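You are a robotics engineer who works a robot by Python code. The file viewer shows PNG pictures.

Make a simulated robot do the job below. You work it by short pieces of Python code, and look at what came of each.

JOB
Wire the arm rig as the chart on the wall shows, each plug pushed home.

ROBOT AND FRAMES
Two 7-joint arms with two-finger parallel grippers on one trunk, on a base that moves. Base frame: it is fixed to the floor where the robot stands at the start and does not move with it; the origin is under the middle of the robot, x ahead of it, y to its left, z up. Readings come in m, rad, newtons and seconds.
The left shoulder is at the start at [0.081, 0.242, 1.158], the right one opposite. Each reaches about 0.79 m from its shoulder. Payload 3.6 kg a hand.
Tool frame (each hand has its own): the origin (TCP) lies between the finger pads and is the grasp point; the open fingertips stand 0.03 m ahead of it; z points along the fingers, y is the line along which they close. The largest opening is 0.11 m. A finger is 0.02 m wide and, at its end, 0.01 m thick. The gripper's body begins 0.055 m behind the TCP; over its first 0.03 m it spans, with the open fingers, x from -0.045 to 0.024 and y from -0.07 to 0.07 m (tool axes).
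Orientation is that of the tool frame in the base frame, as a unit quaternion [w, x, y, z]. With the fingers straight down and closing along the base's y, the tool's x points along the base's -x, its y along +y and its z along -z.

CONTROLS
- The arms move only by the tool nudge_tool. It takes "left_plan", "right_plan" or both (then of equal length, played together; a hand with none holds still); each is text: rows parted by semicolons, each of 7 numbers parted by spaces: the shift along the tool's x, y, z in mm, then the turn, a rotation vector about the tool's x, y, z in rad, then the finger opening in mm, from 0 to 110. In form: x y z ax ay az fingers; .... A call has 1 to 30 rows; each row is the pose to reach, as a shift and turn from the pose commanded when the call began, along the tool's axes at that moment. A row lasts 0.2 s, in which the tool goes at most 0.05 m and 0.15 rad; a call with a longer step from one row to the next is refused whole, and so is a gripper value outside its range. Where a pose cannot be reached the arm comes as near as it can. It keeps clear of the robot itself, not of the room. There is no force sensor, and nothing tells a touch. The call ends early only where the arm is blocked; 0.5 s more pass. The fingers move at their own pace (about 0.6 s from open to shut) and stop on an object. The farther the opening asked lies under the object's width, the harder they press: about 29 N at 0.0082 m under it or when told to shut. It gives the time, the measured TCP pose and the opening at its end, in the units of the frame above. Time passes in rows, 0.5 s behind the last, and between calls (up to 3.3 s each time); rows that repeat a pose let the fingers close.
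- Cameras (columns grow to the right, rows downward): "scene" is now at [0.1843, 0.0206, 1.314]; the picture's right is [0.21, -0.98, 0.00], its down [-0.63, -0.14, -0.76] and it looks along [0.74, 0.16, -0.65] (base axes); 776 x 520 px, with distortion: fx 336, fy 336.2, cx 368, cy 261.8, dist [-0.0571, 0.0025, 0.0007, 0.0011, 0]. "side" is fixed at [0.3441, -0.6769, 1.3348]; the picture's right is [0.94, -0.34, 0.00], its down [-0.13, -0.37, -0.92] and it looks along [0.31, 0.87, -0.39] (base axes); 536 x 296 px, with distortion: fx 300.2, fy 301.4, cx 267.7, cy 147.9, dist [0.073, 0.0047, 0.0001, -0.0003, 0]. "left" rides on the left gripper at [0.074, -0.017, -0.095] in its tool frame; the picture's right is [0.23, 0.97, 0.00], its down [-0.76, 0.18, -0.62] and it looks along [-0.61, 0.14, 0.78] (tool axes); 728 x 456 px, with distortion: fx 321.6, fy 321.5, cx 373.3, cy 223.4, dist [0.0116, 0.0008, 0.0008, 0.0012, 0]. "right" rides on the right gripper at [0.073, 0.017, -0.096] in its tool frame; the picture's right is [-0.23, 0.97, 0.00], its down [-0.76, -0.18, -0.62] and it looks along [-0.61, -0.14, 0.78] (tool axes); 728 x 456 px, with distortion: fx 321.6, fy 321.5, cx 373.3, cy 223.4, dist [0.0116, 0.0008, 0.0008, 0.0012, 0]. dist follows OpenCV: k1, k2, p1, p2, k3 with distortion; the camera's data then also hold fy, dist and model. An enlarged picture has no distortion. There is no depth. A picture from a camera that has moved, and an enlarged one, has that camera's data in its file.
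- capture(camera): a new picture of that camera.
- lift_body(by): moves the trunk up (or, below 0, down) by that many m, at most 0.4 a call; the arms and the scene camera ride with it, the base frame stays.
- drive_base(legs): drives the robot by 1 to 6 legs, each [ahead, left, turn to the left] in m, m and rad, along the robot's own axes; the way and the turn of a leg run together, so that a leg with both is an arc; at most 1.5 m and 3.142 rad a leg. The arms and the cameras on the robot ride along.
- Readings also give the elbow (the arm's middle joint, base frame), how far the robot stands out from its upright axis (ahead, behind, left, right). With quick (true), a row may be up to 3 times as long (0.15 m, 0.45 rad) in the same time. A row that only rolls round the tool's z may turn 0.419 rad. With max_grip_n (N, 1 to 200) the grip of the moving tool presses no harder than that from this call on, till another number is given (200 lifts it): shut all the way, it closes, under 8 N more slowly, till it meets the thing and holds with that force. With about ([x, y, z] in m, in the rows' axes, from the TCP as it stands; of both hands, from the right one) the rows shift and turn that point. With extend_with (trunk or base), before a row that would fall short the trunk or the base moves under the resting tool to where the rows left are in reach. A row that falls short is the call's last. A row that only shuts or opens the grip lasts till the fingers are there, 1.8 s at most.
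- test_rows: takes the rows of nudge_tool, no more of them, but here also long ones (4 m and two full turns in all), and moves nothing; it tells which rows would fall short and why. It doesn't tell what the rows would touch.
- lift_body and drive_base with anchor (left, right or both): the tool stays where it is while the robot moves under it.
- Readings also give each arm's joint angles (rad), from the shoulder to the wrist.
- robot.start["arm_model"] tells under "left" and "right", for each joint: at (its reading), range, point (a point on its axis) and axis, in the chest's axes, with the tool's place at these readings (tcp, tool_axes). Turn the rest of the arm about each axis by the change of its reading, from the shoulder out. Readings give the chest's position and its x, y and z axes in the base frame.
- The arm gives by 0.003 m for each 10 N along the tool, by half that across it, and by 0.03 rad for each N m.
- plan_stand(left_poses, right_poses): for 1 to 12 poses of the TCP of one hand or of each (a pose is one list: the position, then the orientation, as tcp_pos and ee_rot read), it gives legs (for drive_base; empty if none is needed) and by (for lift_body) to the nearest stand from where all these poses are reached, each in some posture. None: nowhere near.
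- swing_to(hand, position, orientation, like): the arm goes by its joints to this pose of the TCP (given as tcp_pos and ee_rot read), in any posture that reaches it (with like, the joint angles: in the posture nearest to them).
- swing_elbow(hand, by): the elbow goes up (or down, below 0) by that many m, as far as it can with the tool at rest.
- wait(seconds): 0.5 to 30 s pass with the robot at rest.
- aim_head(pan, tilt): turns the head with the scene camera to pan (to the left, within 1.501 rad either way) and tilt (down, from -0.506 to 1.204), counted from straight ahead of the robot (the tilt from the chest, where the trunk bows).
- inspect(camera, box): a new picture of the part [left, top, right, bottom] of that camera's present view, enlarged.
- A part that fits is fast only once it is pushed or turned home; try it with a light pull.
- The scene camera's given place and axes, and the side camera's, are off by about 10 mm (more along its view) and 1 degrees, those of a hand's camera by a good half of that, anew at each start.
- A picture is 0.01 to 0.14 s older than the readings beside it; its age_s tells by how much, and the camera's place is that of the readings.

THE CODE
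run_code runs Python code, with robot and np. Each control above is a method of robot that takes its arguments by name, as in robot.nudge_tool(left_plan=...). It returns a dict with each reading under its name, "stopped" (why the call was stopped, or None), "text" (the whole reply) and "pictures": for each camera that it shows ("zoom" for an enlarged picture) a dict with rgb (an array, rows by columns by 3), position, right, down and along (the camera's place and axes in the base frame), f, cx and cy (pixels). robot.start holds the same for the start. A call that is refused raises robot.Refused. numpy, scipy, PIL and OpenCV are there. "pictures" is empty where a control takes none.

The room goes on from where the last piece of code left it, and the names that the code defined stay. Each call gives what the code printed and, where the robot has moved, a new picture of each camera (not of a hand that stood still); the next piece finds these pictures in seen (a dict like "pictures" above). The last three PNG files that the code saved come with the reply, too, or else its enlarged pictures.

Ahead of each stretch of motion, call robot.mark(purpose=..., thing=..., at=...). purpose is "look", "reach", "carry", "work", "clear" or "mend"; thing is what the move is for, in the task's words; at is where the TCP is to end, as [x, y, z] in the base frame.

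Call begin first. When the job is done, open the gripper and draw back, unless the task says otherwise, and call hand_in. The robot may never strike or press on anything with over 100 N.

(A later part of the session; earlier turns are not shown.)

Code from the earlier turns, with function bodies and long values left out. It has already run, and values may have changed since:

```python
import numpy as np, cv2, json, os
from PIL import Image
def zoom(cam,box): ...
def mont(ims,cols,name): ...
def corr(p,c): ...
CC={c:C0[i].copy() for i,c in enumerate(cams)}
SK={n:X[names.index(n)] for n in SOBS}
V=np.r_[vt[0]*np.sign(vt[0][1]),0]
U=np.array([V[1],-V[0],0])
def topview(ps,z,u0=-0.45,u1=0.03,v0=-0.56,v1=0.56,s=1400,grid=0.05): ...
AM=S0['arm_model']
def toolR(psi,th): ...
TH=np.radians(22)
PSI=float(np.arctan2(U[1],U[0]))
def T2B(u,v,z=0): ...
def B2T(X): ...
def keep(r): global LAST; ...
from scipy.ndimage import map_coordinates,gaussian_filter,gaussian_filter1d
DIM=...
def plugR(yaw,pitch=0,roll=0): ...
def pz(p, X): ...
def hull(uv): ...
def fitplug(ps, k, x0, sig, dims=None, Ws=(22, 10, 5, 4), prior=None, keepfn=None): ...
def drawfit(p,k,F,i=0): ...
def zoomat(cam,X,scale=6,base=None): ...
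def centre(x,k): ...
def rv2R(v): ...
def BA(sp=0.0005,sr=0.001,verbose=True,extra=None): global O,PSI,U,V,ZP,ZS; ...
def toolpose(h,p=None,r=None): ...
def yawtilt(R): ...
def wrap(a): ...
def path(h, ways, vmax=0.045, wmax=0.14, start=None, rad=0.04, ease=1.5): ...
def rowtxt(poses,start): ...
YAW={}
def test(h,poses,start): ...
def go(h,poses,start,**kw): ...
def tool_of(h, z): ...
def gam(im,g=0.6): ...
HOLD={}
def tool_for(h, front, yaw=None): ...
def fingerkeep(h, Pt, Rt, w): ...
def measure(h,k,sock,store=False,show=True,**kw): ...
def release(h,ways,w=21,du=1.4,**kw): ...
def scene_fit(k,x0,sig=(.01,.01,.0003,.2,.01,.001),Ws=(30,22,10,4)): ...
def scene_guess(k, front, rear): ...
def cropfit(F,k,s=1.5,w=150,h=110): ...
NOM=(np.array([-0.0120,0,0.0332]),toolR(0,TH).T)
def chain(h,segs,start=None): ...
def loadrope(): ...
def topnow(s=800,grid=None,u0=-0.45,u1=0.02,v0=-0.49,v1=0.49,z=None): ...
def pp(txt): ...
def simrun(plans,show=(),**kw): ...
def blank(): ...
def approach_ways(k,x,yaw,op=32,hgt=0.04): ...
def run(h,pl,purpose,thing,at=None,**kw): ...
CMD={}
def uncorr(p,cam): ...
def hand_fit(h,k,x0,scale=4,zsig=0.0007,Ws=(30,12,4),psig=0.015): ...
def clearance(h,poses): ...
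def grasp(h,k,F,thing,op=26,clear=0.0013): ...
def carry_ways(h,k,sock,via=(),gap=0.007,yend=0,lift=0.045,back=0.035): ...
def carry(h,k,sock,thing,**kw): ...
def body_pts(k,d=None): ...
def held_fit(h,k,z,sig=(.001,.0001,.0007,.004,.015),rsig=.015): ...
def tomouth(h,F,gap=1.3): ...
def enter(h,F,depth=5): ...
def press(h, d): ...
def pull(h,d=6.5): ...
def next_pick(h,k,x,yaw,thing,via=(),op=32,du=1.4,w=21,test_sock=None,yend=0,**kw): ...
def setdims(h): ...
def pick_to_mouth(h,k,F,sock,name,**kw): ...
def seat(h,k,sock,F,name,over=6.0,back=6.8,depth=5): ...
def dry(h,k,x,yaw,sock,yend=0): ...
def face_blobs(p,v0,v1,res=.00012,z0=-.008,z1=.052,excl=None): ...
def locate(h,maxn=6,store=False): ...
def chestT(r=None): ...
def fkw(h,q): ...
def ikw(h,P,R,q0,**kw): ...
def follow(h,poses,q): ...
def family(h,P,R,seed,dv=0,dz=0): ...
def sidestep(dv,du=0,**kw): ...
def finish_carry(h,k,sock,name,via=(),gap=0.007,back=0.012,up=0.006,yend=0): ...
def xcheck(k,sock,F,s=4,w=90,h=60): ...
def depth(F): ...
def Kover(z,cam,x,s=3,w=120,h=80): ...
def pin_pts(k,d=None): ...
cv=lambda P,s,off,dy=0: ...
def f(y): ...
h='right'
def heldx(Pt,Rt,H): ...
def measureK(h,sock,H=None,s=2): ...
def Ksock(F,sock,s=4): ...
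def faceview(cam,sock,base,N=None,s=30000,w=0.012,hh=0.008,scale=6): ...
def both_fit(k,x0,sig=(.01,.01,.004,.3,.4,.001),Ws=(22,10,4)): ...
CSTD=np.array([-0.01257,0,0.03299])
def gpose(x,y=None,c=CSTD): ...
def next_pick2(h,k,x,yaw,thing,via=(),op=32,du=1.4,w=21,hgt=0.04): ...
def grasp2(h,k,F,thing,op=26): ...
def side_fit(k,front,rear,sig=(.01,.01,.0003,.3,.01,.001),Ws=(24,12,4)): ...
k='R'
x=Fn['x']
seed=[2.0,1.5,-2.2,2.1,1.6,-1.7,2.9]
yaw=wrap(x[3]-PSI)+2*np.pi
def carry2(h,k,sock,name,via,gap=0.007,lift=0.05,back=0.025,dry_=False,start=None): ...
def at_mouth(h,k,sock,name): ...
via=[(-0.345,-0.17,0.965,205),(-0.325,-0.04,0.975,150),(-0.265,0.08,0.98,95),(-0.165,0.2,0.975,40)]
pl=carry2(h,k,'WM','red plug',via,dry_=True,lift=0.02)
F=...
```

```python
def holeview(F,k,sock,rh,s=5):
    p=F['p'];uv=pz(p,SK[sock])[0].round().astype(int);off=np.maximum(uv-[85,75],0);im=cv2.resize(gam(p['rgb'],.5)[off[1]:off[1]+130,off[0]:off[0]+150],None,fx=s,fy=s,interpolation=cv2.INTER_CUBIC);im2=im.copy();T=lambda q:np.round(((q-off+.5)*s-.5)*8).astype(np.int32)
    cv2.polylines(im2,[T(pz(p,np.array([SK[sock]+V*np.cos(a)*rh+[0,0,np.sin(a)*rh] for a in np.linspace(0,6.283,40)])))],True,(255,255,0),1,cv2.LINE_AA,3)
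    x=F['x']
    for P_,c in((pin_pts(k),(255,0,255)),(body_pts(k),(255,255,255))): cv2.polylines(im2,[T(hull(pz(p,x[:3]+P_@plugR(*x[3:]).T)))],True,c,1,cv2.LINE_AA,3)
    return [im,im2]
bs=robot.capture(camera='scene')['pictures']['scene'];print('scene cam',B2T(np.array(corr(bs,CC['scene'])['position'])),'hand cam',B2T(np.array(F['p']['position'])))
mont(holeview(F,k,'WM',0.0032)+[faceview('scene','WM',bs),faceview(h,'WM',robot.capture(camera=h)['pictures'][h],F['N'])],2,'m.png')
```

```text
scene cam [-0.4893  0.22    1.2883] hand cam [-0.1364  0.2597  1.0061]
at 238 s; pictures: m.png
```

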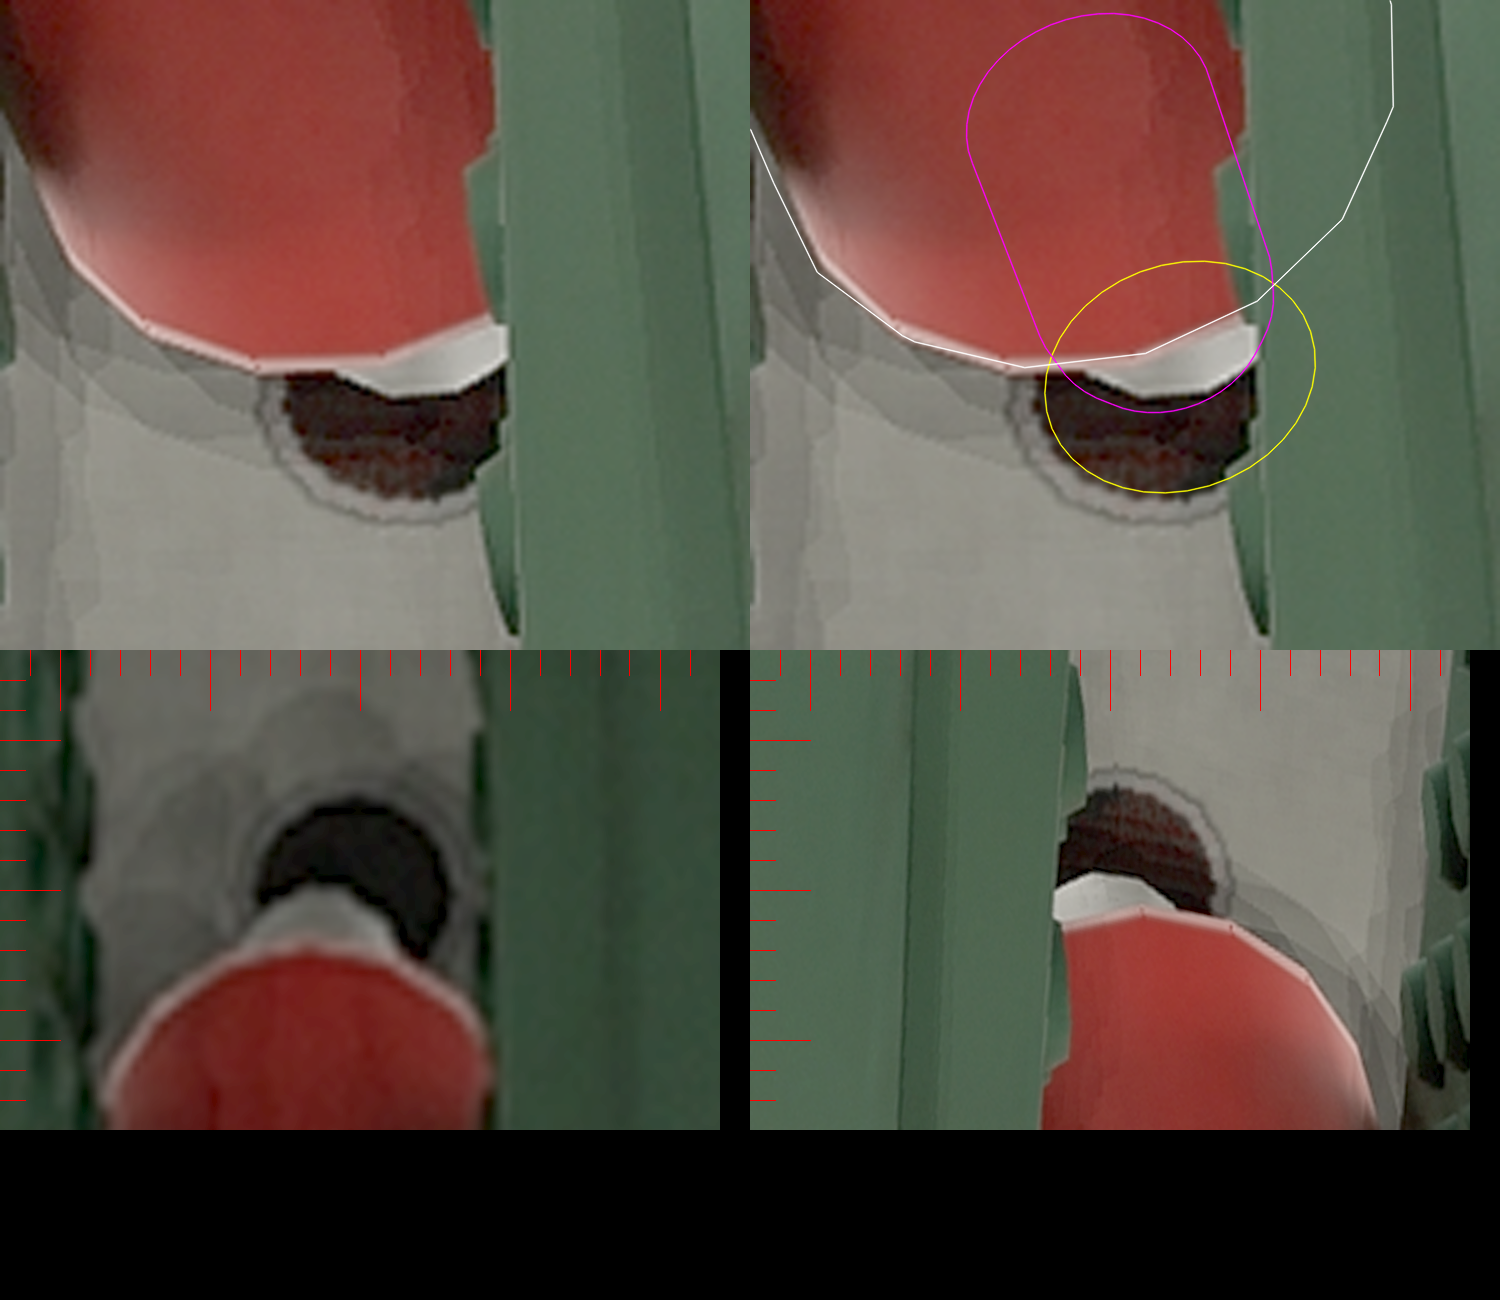

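```python
F['e']=np.array([-2.7,0.9,1.1])/1000
F=seat(h,k,'WM',F,'red plug',over=6.3,back=7.0,depth=5);print(depth(F))
xcheck(k,'WM',F)
```

```text
t 238.7 stopped None moved mm [ 6.7  0.5 -1.2] grip 0.0127
0 sockets 12 letters rms 0.51 N [-0.9 -1.4  0.9 -1.  -0.3  0.9] | in hand [-12.42   0.11  33.73] [48] [0.84] | pitch 0.15 yaw 0.01 roll -4.90 tip mm [ 3.94 -0.61 -0.69] face mm [-5.56 -0.61 -0.72]
t 239.9 stopped None moved mm [5.5 0.8 0.5] grip 0.0127
0 sockets 12 letters rms 0.52 N [-1.8 -0.1  0.1 -0.9 -0.2 -0.1] | in hand [-12.42   0.12  33.77] [48] [0.62] | pitch 0.75 yaw 0.03 roll -4.79 tip mm [11.32 -0.59 -0.64] face mm [ 1.82 -0.6  -0.77]
0.43567364432671124
at 240 s; pictures: scene, right, side, fit.png, m.png
```

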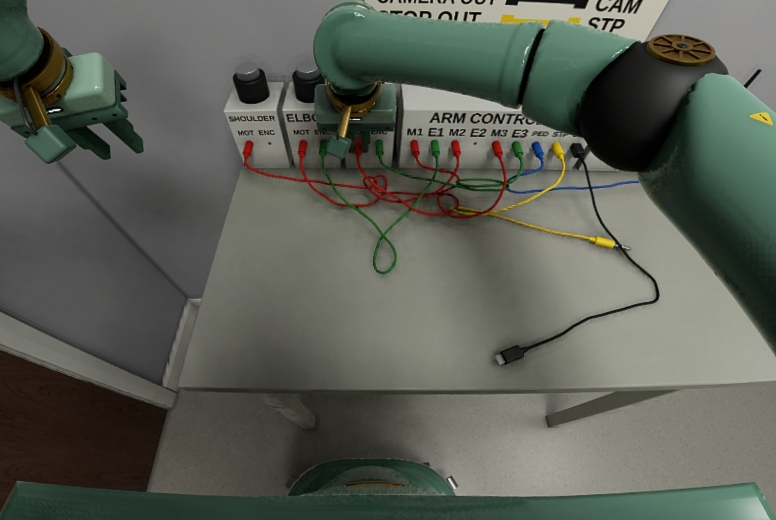

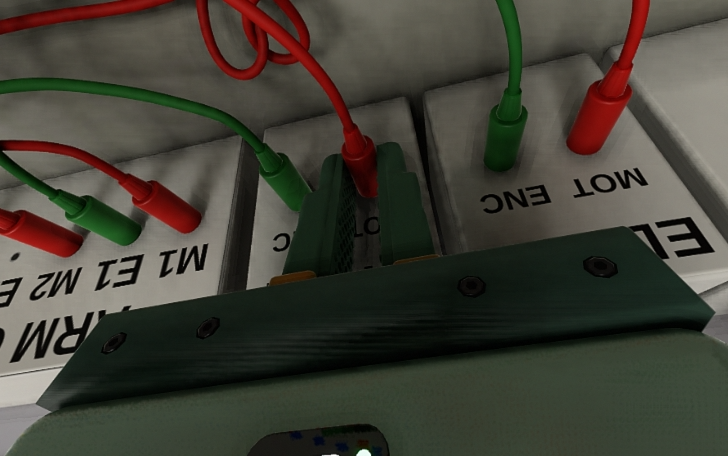

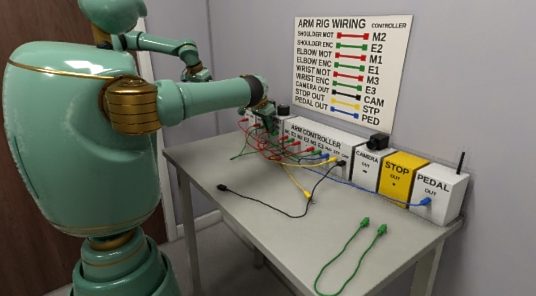

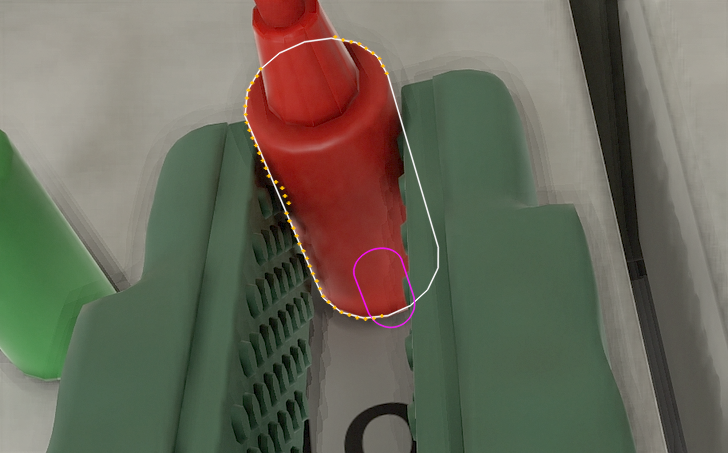

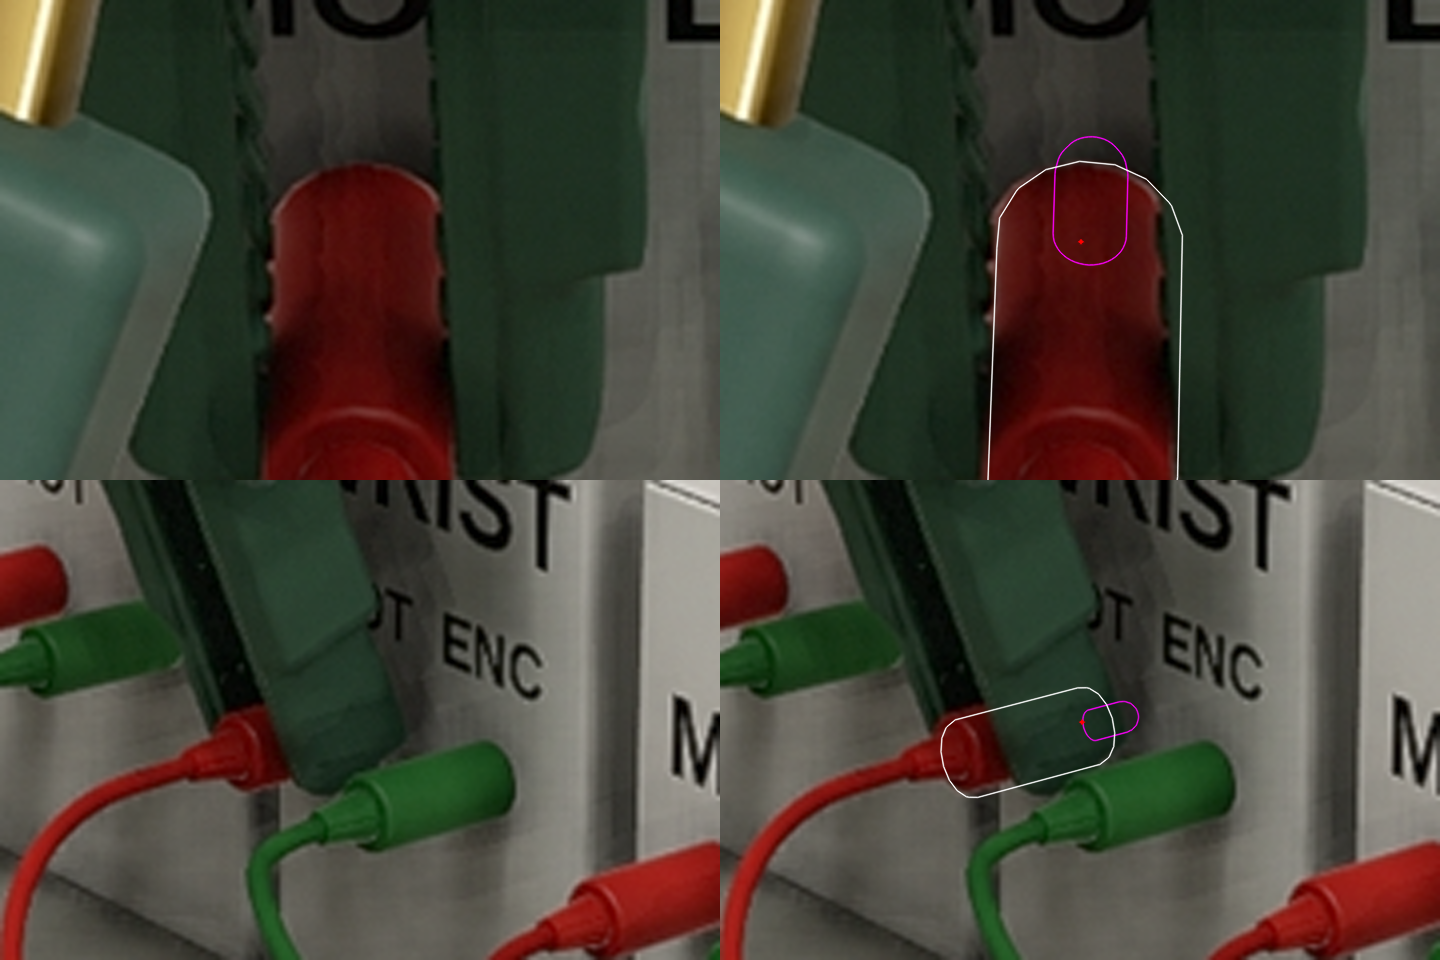

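```python
z1=zoom('scene',[420,165,530,238]);z2=zoom('side',[250,130,320,169]);z3=zoom('scene',[575,215,655,268]);z4=zoom('side',[285,178,335,206])
R=lambda z,s:cv2.resize(gam(z['rgb'],.7),None,fx=s,fy=s,interpolation=cv2.INTER_CUBIC)
mont([R(z1,1.15),R(z2,1.65),R(z3,1.15),R(z4,1.65)],2,'m.png')
b=robot.capture(camera='scene')['pictures']['scene']
ps=[corr(b,CC['scene'])]+[corr(zoom('scene',bb),CC['scene']) for bb in([440,130,776,390],[200,130,540,390])]
Image.fromarray(topview(ps,ZP-0.003,-0.45,0.02,-0.49,0.49,1400,0.05)).save('b.png')
```

```text
at 240 s; pictures: m.png, b.png
```

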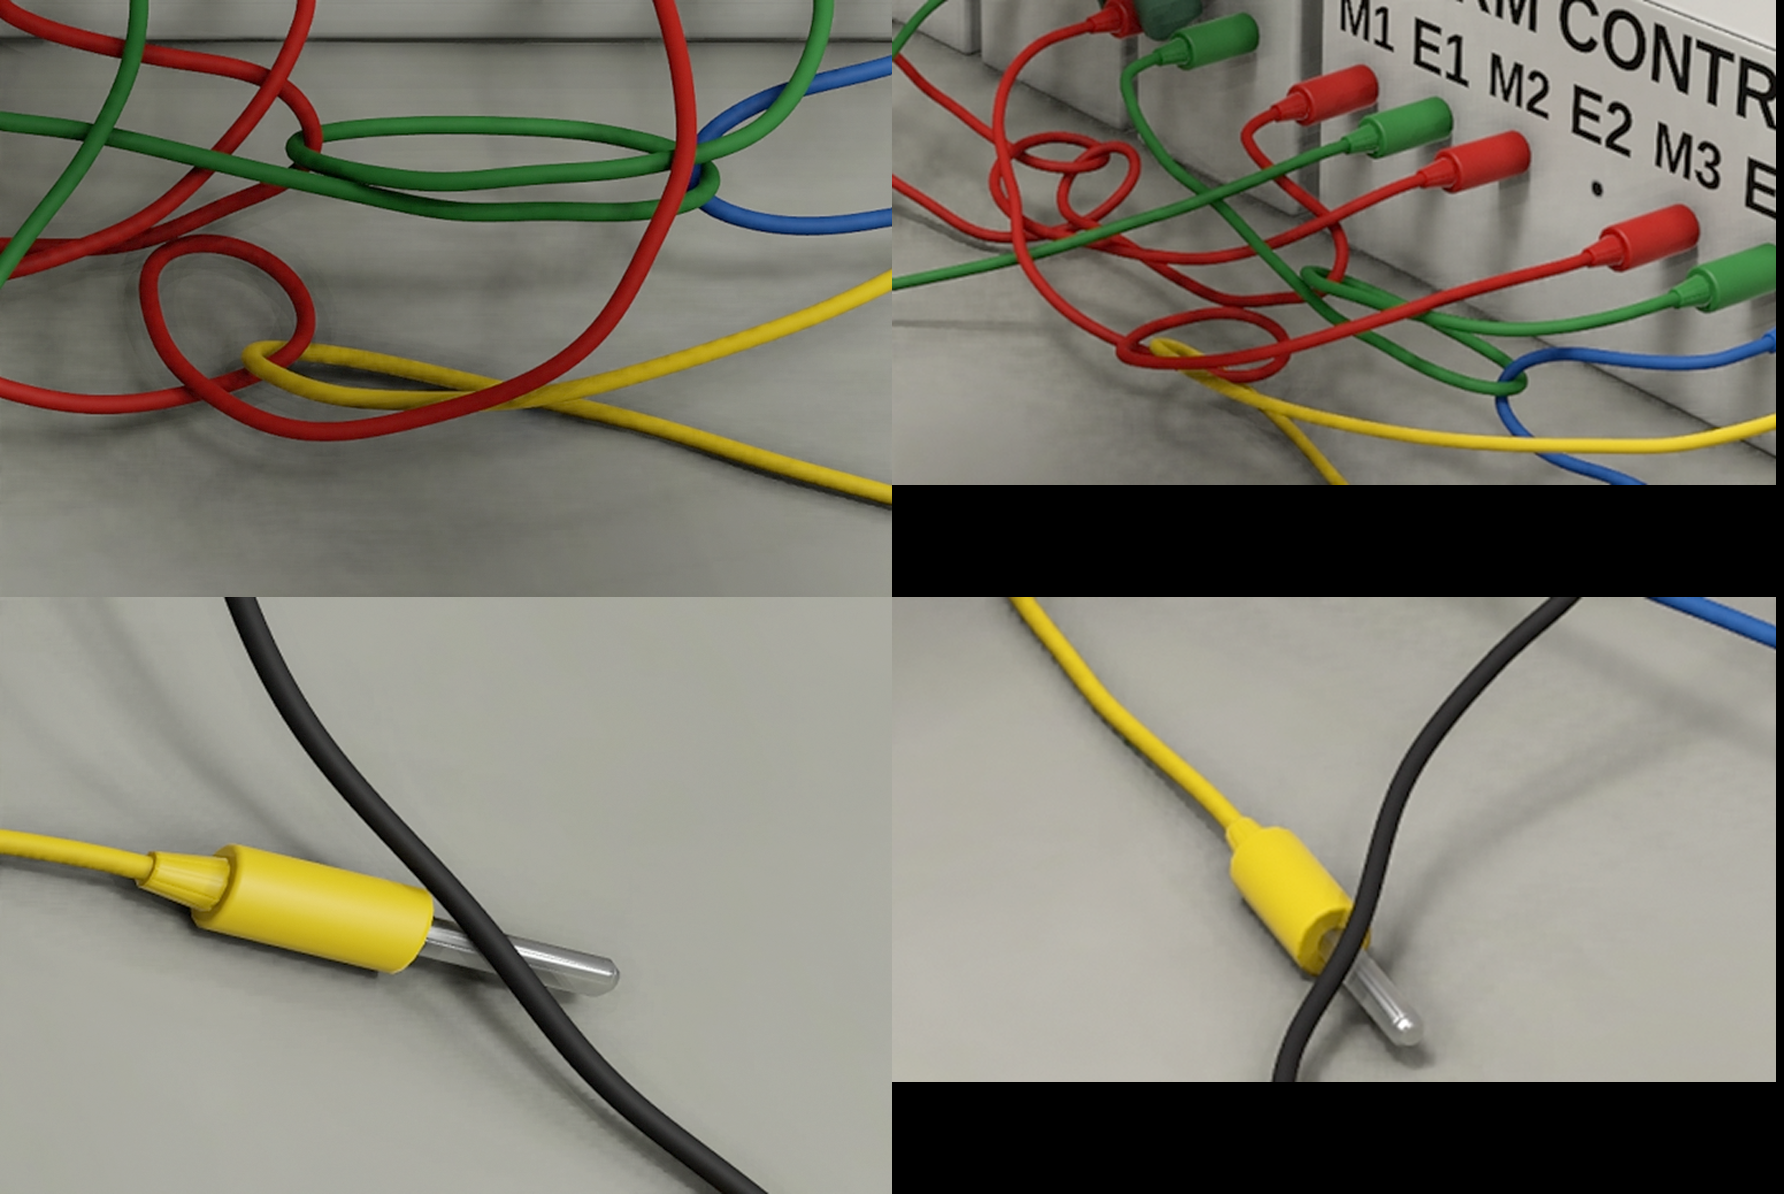

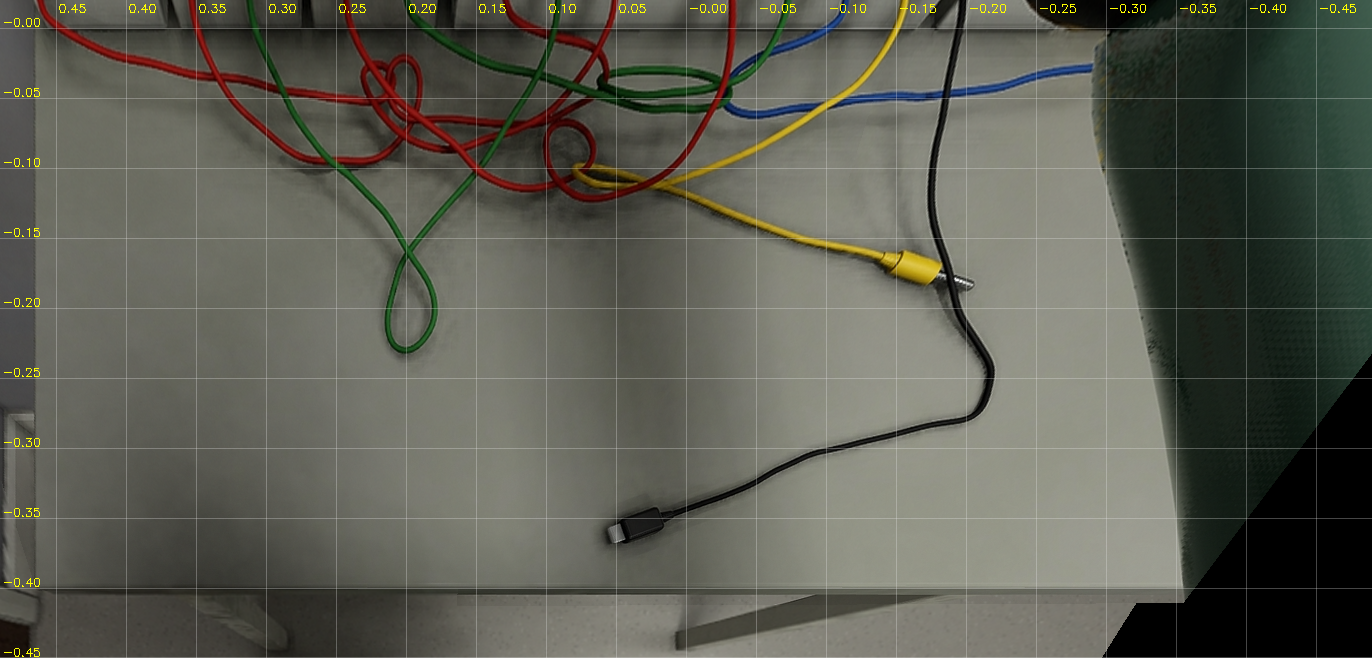

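```python
k='Y';x0=scene_guess(k,(614,243),(595,240));Fn=both_fit(k,x0,sig=(.01,.01,.002,.3,.1,.001));x=Fn['x'];yaw=wrap(x[3]-PSI)
seed=[2.0,1.0,-2.0,1.8,1.6,-1.5,2.9]
for yd in(np.degrees(yaw),np.degrees(yaw)+6,np.degrees(yaw)+12):
    xx=x.copy();xx[3]=PSI+np.radians(yd);G,y,th=gpose(xx);f=family(h,G,toolR(y,th),seed);print(round(yd,1),[ (round(q[2],1),round(q[6],2)) for m,q,e in f[::3]])
    dry(h,k,xx,np.radians(yd),'SO')
# the black lead near the plug, from both cameras
def trace(p,col,X0,X1,n=9):
    return None
ps=Fn['ps']
def blackpts(p):
    g=p['rgb'].astype(float);m=(g.max(2)<60)&(np.ptp(g,axis=2)<14);m=cv2.morphologyEx(m.astype(np.uint8),cv2.MORPH_OPEN,np.ones((4,4),np.uint8));return cv2.distanceTransform(m,cv2.DIST_L2,5)
D=[blackpts(p) for p in ps]
for u in(-0.13,-0.14,-0.15,-0.16,-0.17,-0.18,-0.19,-0.2):
    vv,zz=np.meshgrid(np.arange(-0.21,-0.14,0.0005),np.arange(0.851,0.91,0.0005));X=np.array([T2B(u,a,b) for a,b in zip(vv.ravel(),zz.ravel())])
    s=np.min([map_coordinates(d,pz(p,X).T[::-1],order=1) for d,p in zip(D,ps)],0);i=s.argmax();print(u,round(vv.ravel()[i],4),round(zz.ravel()[i],4),round(s[i],1))
```

```text
fit [-0.1795 -0.1723  0.8584] yaw -113.2 pitch 5.1 [83, 86] [0.67, 0.76]
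-113.2 [(np.float64(-2.5), np.float64(3.22)), (np.float64(-2.1), np.float64(3.37)), (np.float64(-1.6), np.float64(3.5)), (np.float64(-1.2), np.float64(3.67))]
36 rows: right hand would fall short: row 8, 9, 10, 11 (row 8: joint 3, 7 at its end (1 is at the shoulder); short by 0.028 m and 0.14 rad; another posture of the arm reaches the last pose; with extend_with the robot looks for a place from which the rows are in reach)
-107.2 [(np.float64(-2.5), np.float64(3.16)), (np.float64(-2.1), np.float64(3.31)), (np.float64(-1.6), np.float64(3.42)), (np.float64(-1.2), np.float64(3.57))]
34 rows: right hand would fall short: row 8, 9, 10 (row 8: joint 3, 7 at its end (1 is at the shoulder); short by 0.037 m and 0.157 rad; another posture of the arm reaches the last pose; with extend_with the robot looks for a place from which the rows are in reach)
-101.2 [(np.float64(-2.5), np.float64(3.11)), (np.float64(-2.1), np.float64(3.23)), (np.float64(-1.6), np.float64(3.34)), (np.float64(-1.2), np.float64(3.46))]
34 rows: right hand would fall short: row 8, 9 (row 8: joint 3, 7 at its end (1 is at the shoulder); short by 0.01 m and 0.035 rad; another posture of the arm reaches the last pose; with extend_with the robot looks for a place from which the rows are in reach)
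-0.13 -0.1545 0.878 3.6
-0.14 -0.156 0.873 3.5
-0.15 -0.1605 0.871 3.6
-0.16 -0.1665 0.868 3.7
-0.17 -0.1735 0.865 3.7
-0.18 -0.1795 0.86 3.1
-0.19 -0.185 0.858 4.3
-0.2 -0.1895 0.8565 4.1
at 240 s; pictures: scene, side, m.png
```

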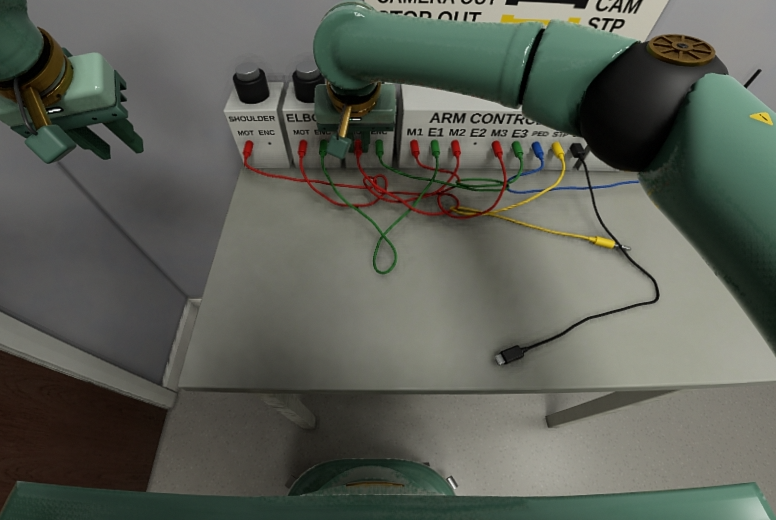

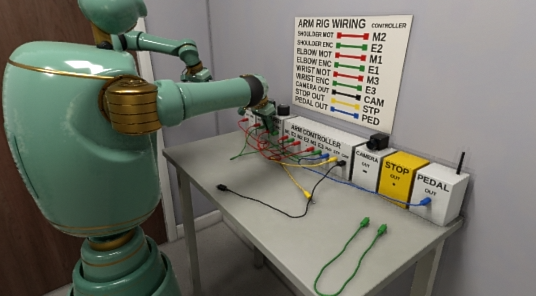

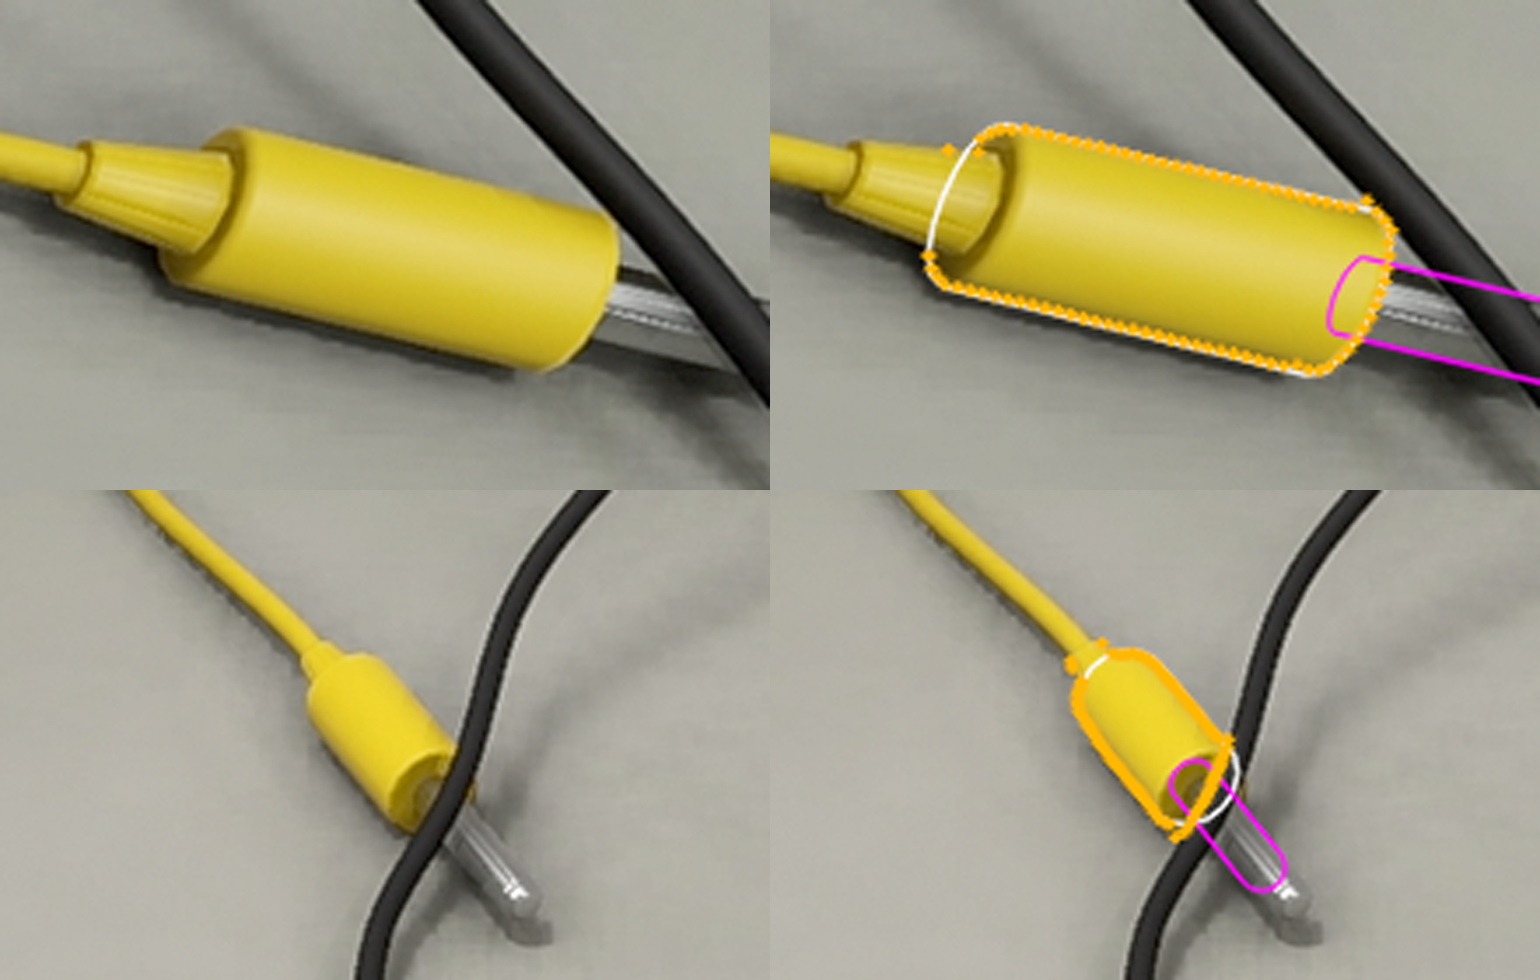

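```python
Fn=scene_fit(k,np.r_[x[:2],ZP,x[3],0,0],Ws=(14,8,4));xY=Fn['x'].copy()
FK=scene_fit('K',scene_guess('K',(501,358),(523,350)),Ws=(22,14,8,4));xK=FK['x'].copy()
mont([cropfit(Fn,'Y',2.5,130,80),cropfit(FK,'K',2.5,130,80)],2,'m.png')
def best(P,R,seed,du=0,dv=0,dz=0,q3s=np.arange(-2.5,-0.9,0.2)):
    f=family(h,P-U*du,R,seed,dv,dz)
    if not f: return None
    lim=np.array(AM[h]['range']);o=[]
    for m,q,e in f:
        mm=np.minimum(q-lim[:,0],lim[:,1]-q);mm[2]+=0.1;o.append((mm.min(),int(mm.argmin())+1,round(q[2],1)))
    m=max(o);return '%.2f(j%d,q3 %.1f)'%m
GY,yY,tY=gpose(xY);GK,yK,tK=gpose(xK)
SOp=SK['SO']+U*0.008-toolR(PSI,TH)@CSTD;COp=SK['CO']+U*0.008-toolR(PSI,TH)@CSTD
for du,dv,dz in[(0,0,0),(0,0,.05),(0,0,.1),(0,0,.15),(0,0,-.05),(-.05,0,0),(0,.08,0),(0,-.08,0),(0,-.08,.1)]:
    print(du,dv,dz,'Y0',best(GY,toolR(yY,tY),[2,1,-2,1.8,1.6,-1.5,2.9],du,dv,dz),'SO',best(SOp,toolR(PSI,TH),[1.8,1,-1.9,1,1.7,-1.2,.5],du,dv,dz),'K1',best(GK,toolR(yK,tK),[1.7,.9,-1.9,2.3,1.8,-1.1,-.1],du,dv,dz),'CO',best(COp,toolR(PSI,TH),[1.8,1,-1.9,1.2,1.7,-1.2,.7],du,dv,dz))
```

```text
scene fit [-0.1777 -0.1734  0.8566] yaw -107.9 pitch 0.1 [83] [0.52]
scene fit [-0.3583  0.0452  0.8567] yaw 108.1 pitch -0.0 [42] [0.71]
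0 0 0 Y0 -0.14(j7,q3 -2.5) SO 0.81(j4,q3 -1.3) K1 0.10(j4,q3 -0.7) CO 1.16(j4,q3 -0.9)
0 0 0.05 Y0 -0.14(j7,q3 -2.5) SO 0.74(j4,q3 -1.0) K1 0.18(j4,q3 -0.7) CO 1.11(j4,q3 -1.5)
0 0 0.1 Y0 -0.11(j7,q3 -2.5) SO 0.60(j4,q3 -1.3) K1 0.30(j4,q3 -0.9) CO 1.02(j4,q3 -1.6)
0 0 0.15 Y0 -0.08(j7,q3 -2.5) SO 0.19(j4,q3 -1.0) K1 0.43(j4,q3 -0.7) CO 0.89(j4,q3 -0.9)
0 0 -0.05 Y0 -0.15(j7,q3 -2.5) SO 0.83(j4,q3 -0.7) K1 0.04(j4,q3 -0.9) CO 1.16(j5,q3 -1.0)
-0.05 0 0 Y0 0.02(j7,q3 -2.5) SO None K1 0.27(j4,q3 -0.9) CO 0.77(j4,q3 -1.5)
0 0.08 0 Y0 0.05(j7,q3 -2.5) SO None K1 0.16(j4,q3 -0.7) CO 0.89(j4,q3 -1.3)
0 -0.08 0 Y0 -0.27(j7,q3 -2.5) SO 1.12(j4,q3 -1.3) K1 0.12(j4,q3 -1.0) CO 1.16(j4,q3 -1.0)
0 -0.08 0.1 Y0 -0.26(j7,q3 -2.5) SO 0.98(j4,q3 -1.2) K1 0.32(j4,q3 -0.7) CO 1.19(j4,q3 -1.5)
at 240 s; pictures: m.png
```

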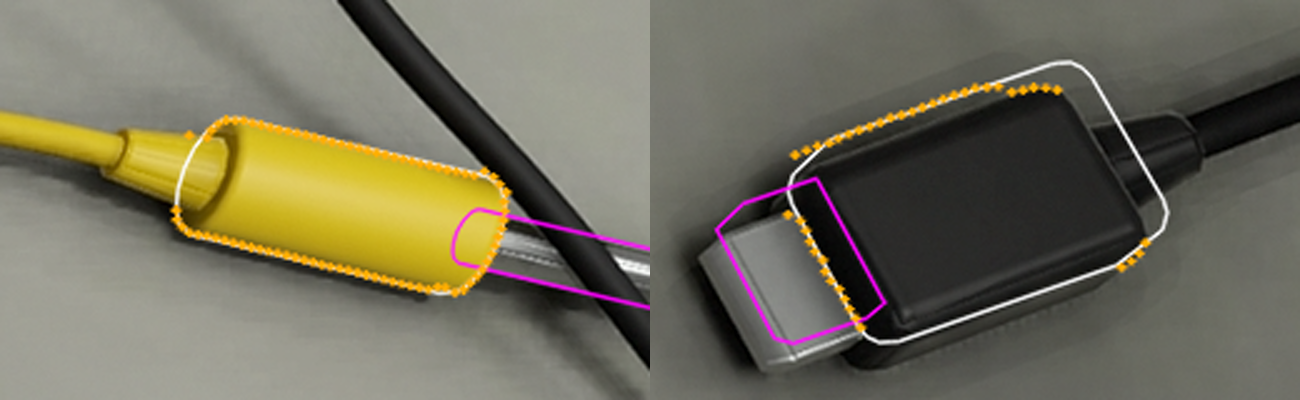

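```python
def gp3(x,y,th,clear=0.0013,back=0.0035):
    f=np.array([np.cos(y),np.sin(y),0]);fa=np.array([np.cos(x[3]),np.sin(x[3]),0]);low=.03*np.cos(th)+.01*np.sin(th);fr=.01*np.cos(th)+.03*np.sin(th)
    mid=x[:3]-fa*0.0135;P=mid+f*(0.0135-back-fr);P[2]=x[2]-0.007+clear+low;return P
def ways_Y(th,y,op=26):
    G=gp3(xY,y,th);f=np.array([np.cos(y),np.sin(y),0]);P0=toolpose(h)[0]
    return G,[(P0-U*0.045+[0,0,0.06],YAW[h]-0.15,TH,op),(T2B(-0.14,0.1,1.0),None,None,op),(G-f*0.035+[0,0,0.085],y+0.12,th,op),(G-f*0.02+[0,0,0.045],y,th,op)]
for td in(22,18,15,12):
  for off in(0,3,5,7,9):
    th=np.radians(td);y=PSI+wrap(xY[3]-PSI)+np.radians(off);G,w=ways_Y(th,y)
    pl=chain(h,[[(toolpose(h)[0]+[0,0,.03],YAW[h],TH,20)]+w,[(G,y,th,26)]]);step=int(np.ceil(len(pl[0])/30))
    t=robot.test_rows(right_plan=rowtxt(pl[0][::-1][::step][::-1],pl[1]))['text']
    print(td,off,t[:130])
    if 'every row' in t: break
```

```text
22 0 right hand would fall short: row 15, 16, 17, 18, 19 (row 15: joint 3, 7 at its end (1 is at the shoulder); short by 0.031 m and 0.
22 3 right hand would fall short: row 15, 16, 17, 18, 19 (row 15: joint 3, 7 at its end (1 is at the shoulder); short by 0.02 m and 0.0
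22 5 right hand would fall short: row 15, 16, 17, 18, 19 (row 15: joint 3, 7 at its end (1 is at the shoulder); short by 0.011 m and 0.
22 7 right hand would fall short: row 15, 16, 17, 18 (row 15: joint 3, 7 at its end (1 is at the shoulder); short by 0.015 m and 0.052 
22 9 right hand would fall short: row 15, 16 (row 15: joint 3, 7 at its end (1 is at the shoulder); short by 0.007 m and 0.017 rad; ano
18 0 right hand would fall short: row 15, 16, 17, 18, 19 (row 15: joint 3, 7 at its end (1 is at the shoulder); short by 0.011 m and 0.
18 3 right hand would fall short: row 16, 17 (row 16: joint 3, 7 at its end (1 is at the shoulder); short by 0.007 m and 0.017 rad; ano
18 5 every row is in reach
15 0 right hand would fall short: row 16, 17 (row 16: joint 3, 7 at its end (1 is at the shoulder); short by 0.006 m and 0.017 rad; ano
15 3 every row is in reach
12 0 every row is in reach
at 240 s; pictures: scene, side
```

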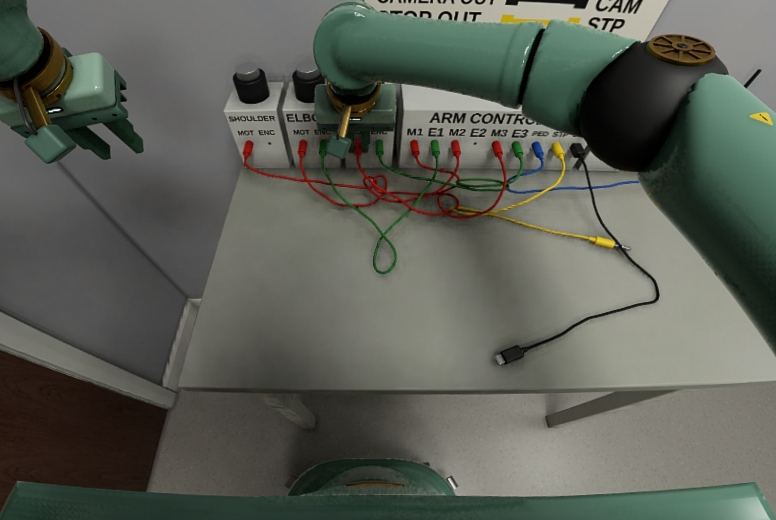

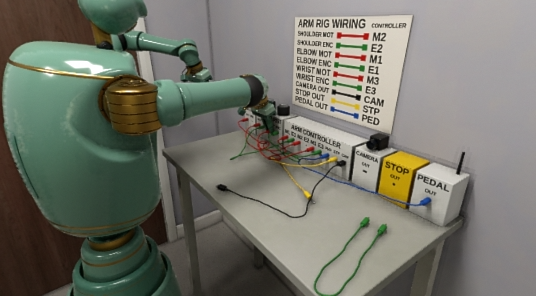

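```python
thY=np.radians(16);yY=PSI+wrap(xY[3]-PSI)+np.radians(4.5);G=gp3(xY,yY,thY);fa=np.array([np.cos(xY[3]),np.sin(xY[3]),0]);P0=toolpose(h)[0];op=24
ways=[(P0-U*0.045+[0,0,0.06],YAW[h]-0.15,TH,op),(T2B(-0.135,0.1,1.005),None,None,op),(G-fa*0.045+[0,0,0.09],yY+0.15,thY,op),(G-fa*0.032+[0,0,0.04],yY+0.05,thY,op)]
Rg=toolR(yY,thY);cY=Rg.T@(xY[:3]-G);cY[1]=0;S=SK['SO']-U*0.036-toolR(PSI,thY)@cY
pl=chain(h,[[(P0+[0,0,.03],YAW[h],TH,20)]+ways,[(G-fa*0.03+[0,0,.008],yY,thY,op),(G,yY,thY,op)],[(G-fa*0.036,yY+.03,thY,0),(G-fa*0.036+[0,0,.06],yY+.15,thY,0),(S-U*0.03+[0,0,.02],PSI,thY,0),(S+U*0.046,PSI,thY,0)]])
if 'every row' in test(h,*pl)['text']:
    pl=release(h,ways,w=20,du=1.6,ease=2);print('clearance',round(clearance(h,pl[0][4:]),3));r=run(h,pl,'reach','yellow plug for STOP OUT',G)
    F=hand_fit(h,k,xY,zsig=0.0004)
    Image.fromarray(gam(drawfit(F['p'],k,F))).save('m.png')
```

```text
36 rows: every row is in reach
clearance 0.059
t 244.1 right T [-0.1645 -0.1247  0.9229] err mm [-1.9 -2.9  0.4] rot [0. 9. 2.] grip 0.0238 q [ 2.21  0.73 -2.46  1.74  2.12 -1.45  3.01] elbow [-0.35 -0.22  1.26]
hand fit [-0.1782 -0.1737  0.8563] yaw -108.5 pitch 0.7 [82] [0.34] in tool [-30.26  -5.1   76.6 ] cam-cmd [-0.8 -3.1 -0.9]
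at 244 s; pictures: scene, right, side, m.png
```

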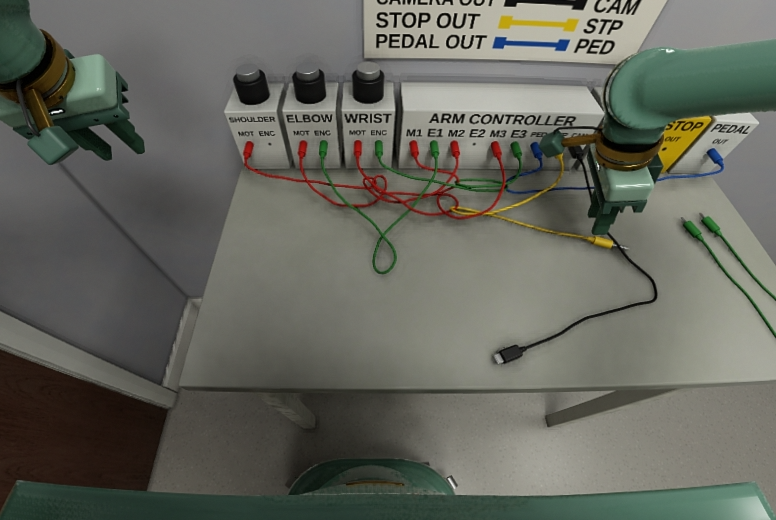

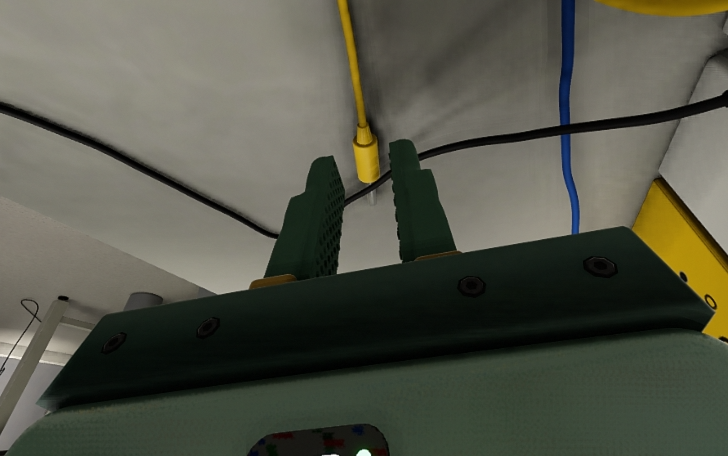

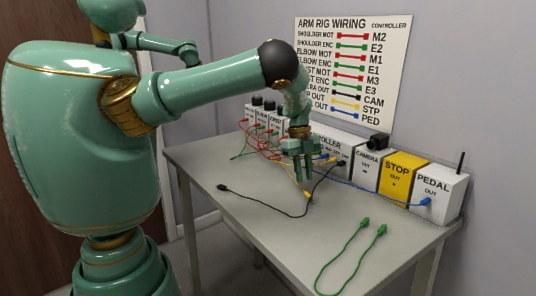

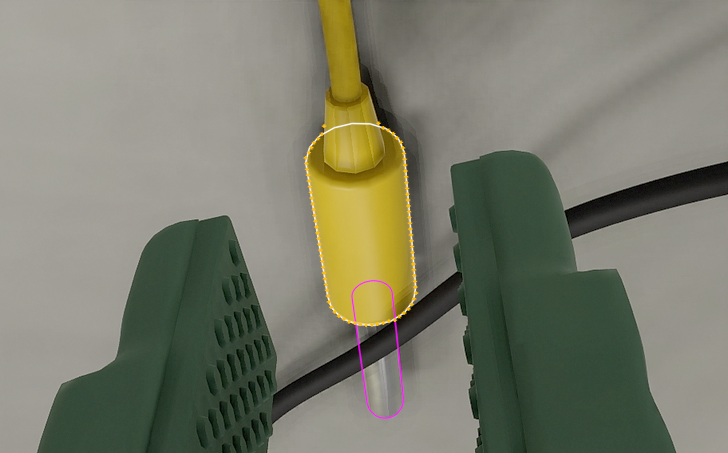

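```python
X=F['x'].copy();X[2]+=0.0002;yY=PSI+wrap(X[3]-PSI)+np.radians(5.2);G=gp3(X,yY,thY);fa=np.array([np.cos(X[3]),np.sin(X[3]),0])
pl=path(h,[(G-fa*0.03+[0,0,0.009],yY+0.02,thY,24),(G-fa*0.009+[0,0,0.004],yY,thY,24)],start=F['st'],vmax=0.016,rad=0.008)
r=run(h,pl,'reach','yellow plug for STOP OUT',G)
base=robot.capture(camera=h)['pictures'][h];z=zoomat(h,centre(X,k),4,base);p=corr(z,CC[h]);Pt,Rt=tool_of(h,z)
F2=fitplug([p],k,X,[.005,.005,.0008,.05,.015,.001],Ws=(24,10,4),keepfn=fingerkeep(h,Pt,Rt,LAST[h+'_grip_width']));F2['p']=p;F2['st']=(Pt,Rt)
print(B2T(F2['x'][:3]),np.degrees(wrap(F2['x'][3]-PSI)),np.degrees(F2['x'][4]),F2['n'],F2['med'],'in tool',(Rt.T@(F2['x'][:3]-Pt)*1000).round(2),'wanted',(toolR(yY,thY).T@(X[:3]-pl[0][-1][0])*1000).round(2),'tool yaw',np.degrees(yawtilt(Rt)[0]-PSI),np.degrees(yawtilt(Rt)[1]))
Image.fromarray(gam(drawfit(p,k,F2))).save('m.png')
```

```text
t 245.3 right T [-0.1691 -0.1436  0.888 ] err mm [-0.1  1.1  1.6] rot [ 1. -6.  2.] grip 0.0238 q [ 2.17  0.74 -2.54  1.74  2.04 -1.33  3.01] elbow [-0.34 -0.22  1.25]
[-0.1774 -0.1724  0.8559] -108.50001973156633 0.9460403777535422 [82] [0.23] in tool [-21.68  -2.16  37.96] wanted [-20.88  -2.04  37.08] tool yaw -103.18288331865863 15.927264546660448
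at 245 s; pictures: scene, right, side, m.png
```

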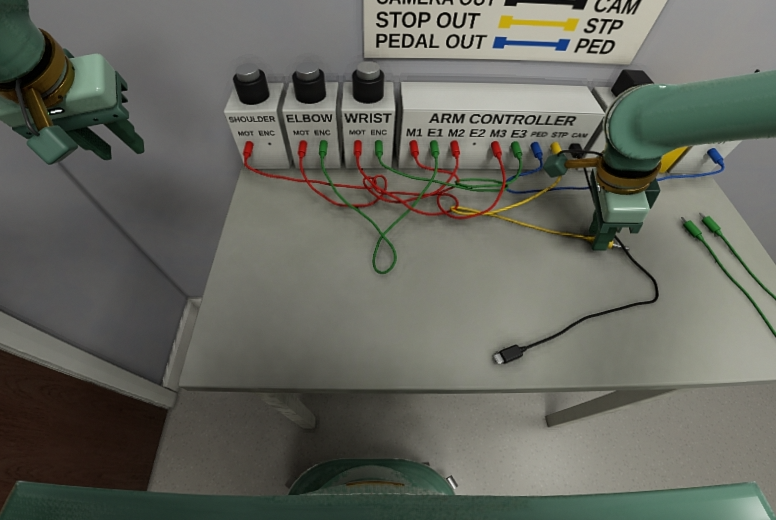

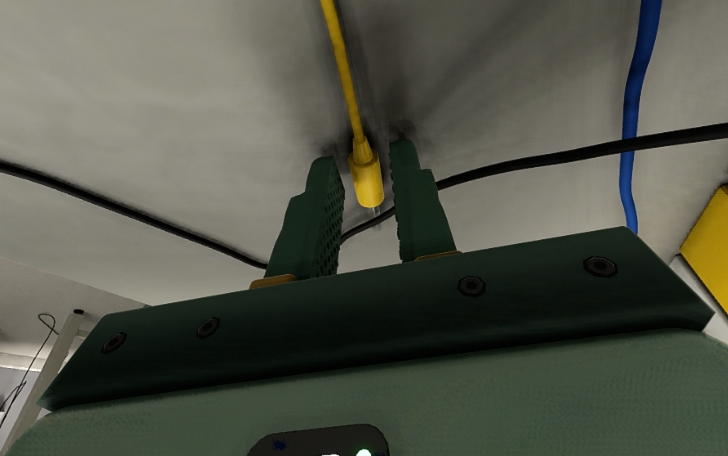

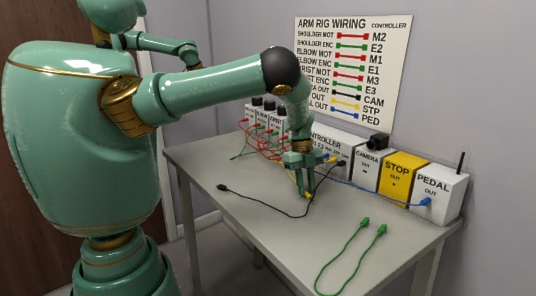

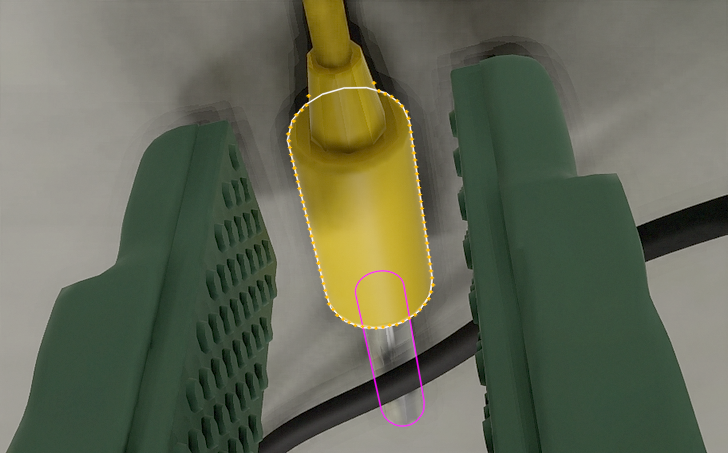

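```python
X=F2['x'].copy();dv=X[:3]-np.array(F2['p']['position']);X[:3]-=dv/np.linalg.norm(dv)*0.0006
G=gp3(X,yY,thY)+U*0.0008;Rg=toolR(yY,thY);st=F2['st']
poses=[((G+st[0])/2,Rg,24,yY),(G,Rg,24,yY),(G,Rg,0,yY)]
r=go(h,poses,st);CMD[h]=poses[-1][:2]
c=Rg.T@(X[:3]-G);c[1]=0;HOLD[h]=(c,Rg.T@plugR(yY,0,0))
base=robot.capture(camera=h)['pictures'][h];Pt,Rt=tool_of(h,base)
z=zoomat(h,Pt+Rt@(HOLD[h][0]-0.006*HOLD[h][1][:,0]),4.5,base);Fh=held_fit(h,k,z,sig=(.0012,.0005,.0008,.04,.015))
print('expected',(c*1000).round(2),'held',(Fh['c']*1000).round(2),'axis',Fh['R'][:,0].round(3),'pitch %.2f'%np.degrees(Fh['x'][4]),Fh['n'],Fh['med'])
Image.fromarray(gam(drawfit(Fh['p'],k,Fh))).save('m.png')
```

```text
t 246.6 right T [-0.172  -0.1518  0.8832] err mm [-1.5 -0.7  1.1] rot [ 1.  5. -1.] grip 0.0129 q [ 2.15  0.79 -2.5   1.73  2.03 -1.38  3.  ] elbow [-0.35 -0.23  1.23]
expected [-13.54   0.    30.82] held [-14.75   0.8   30.51] axis [-0.962  0.01   0.273] pitch 0.10 [43] [0.4]
at 247 s; pictures: scene, right, side, m.png
```

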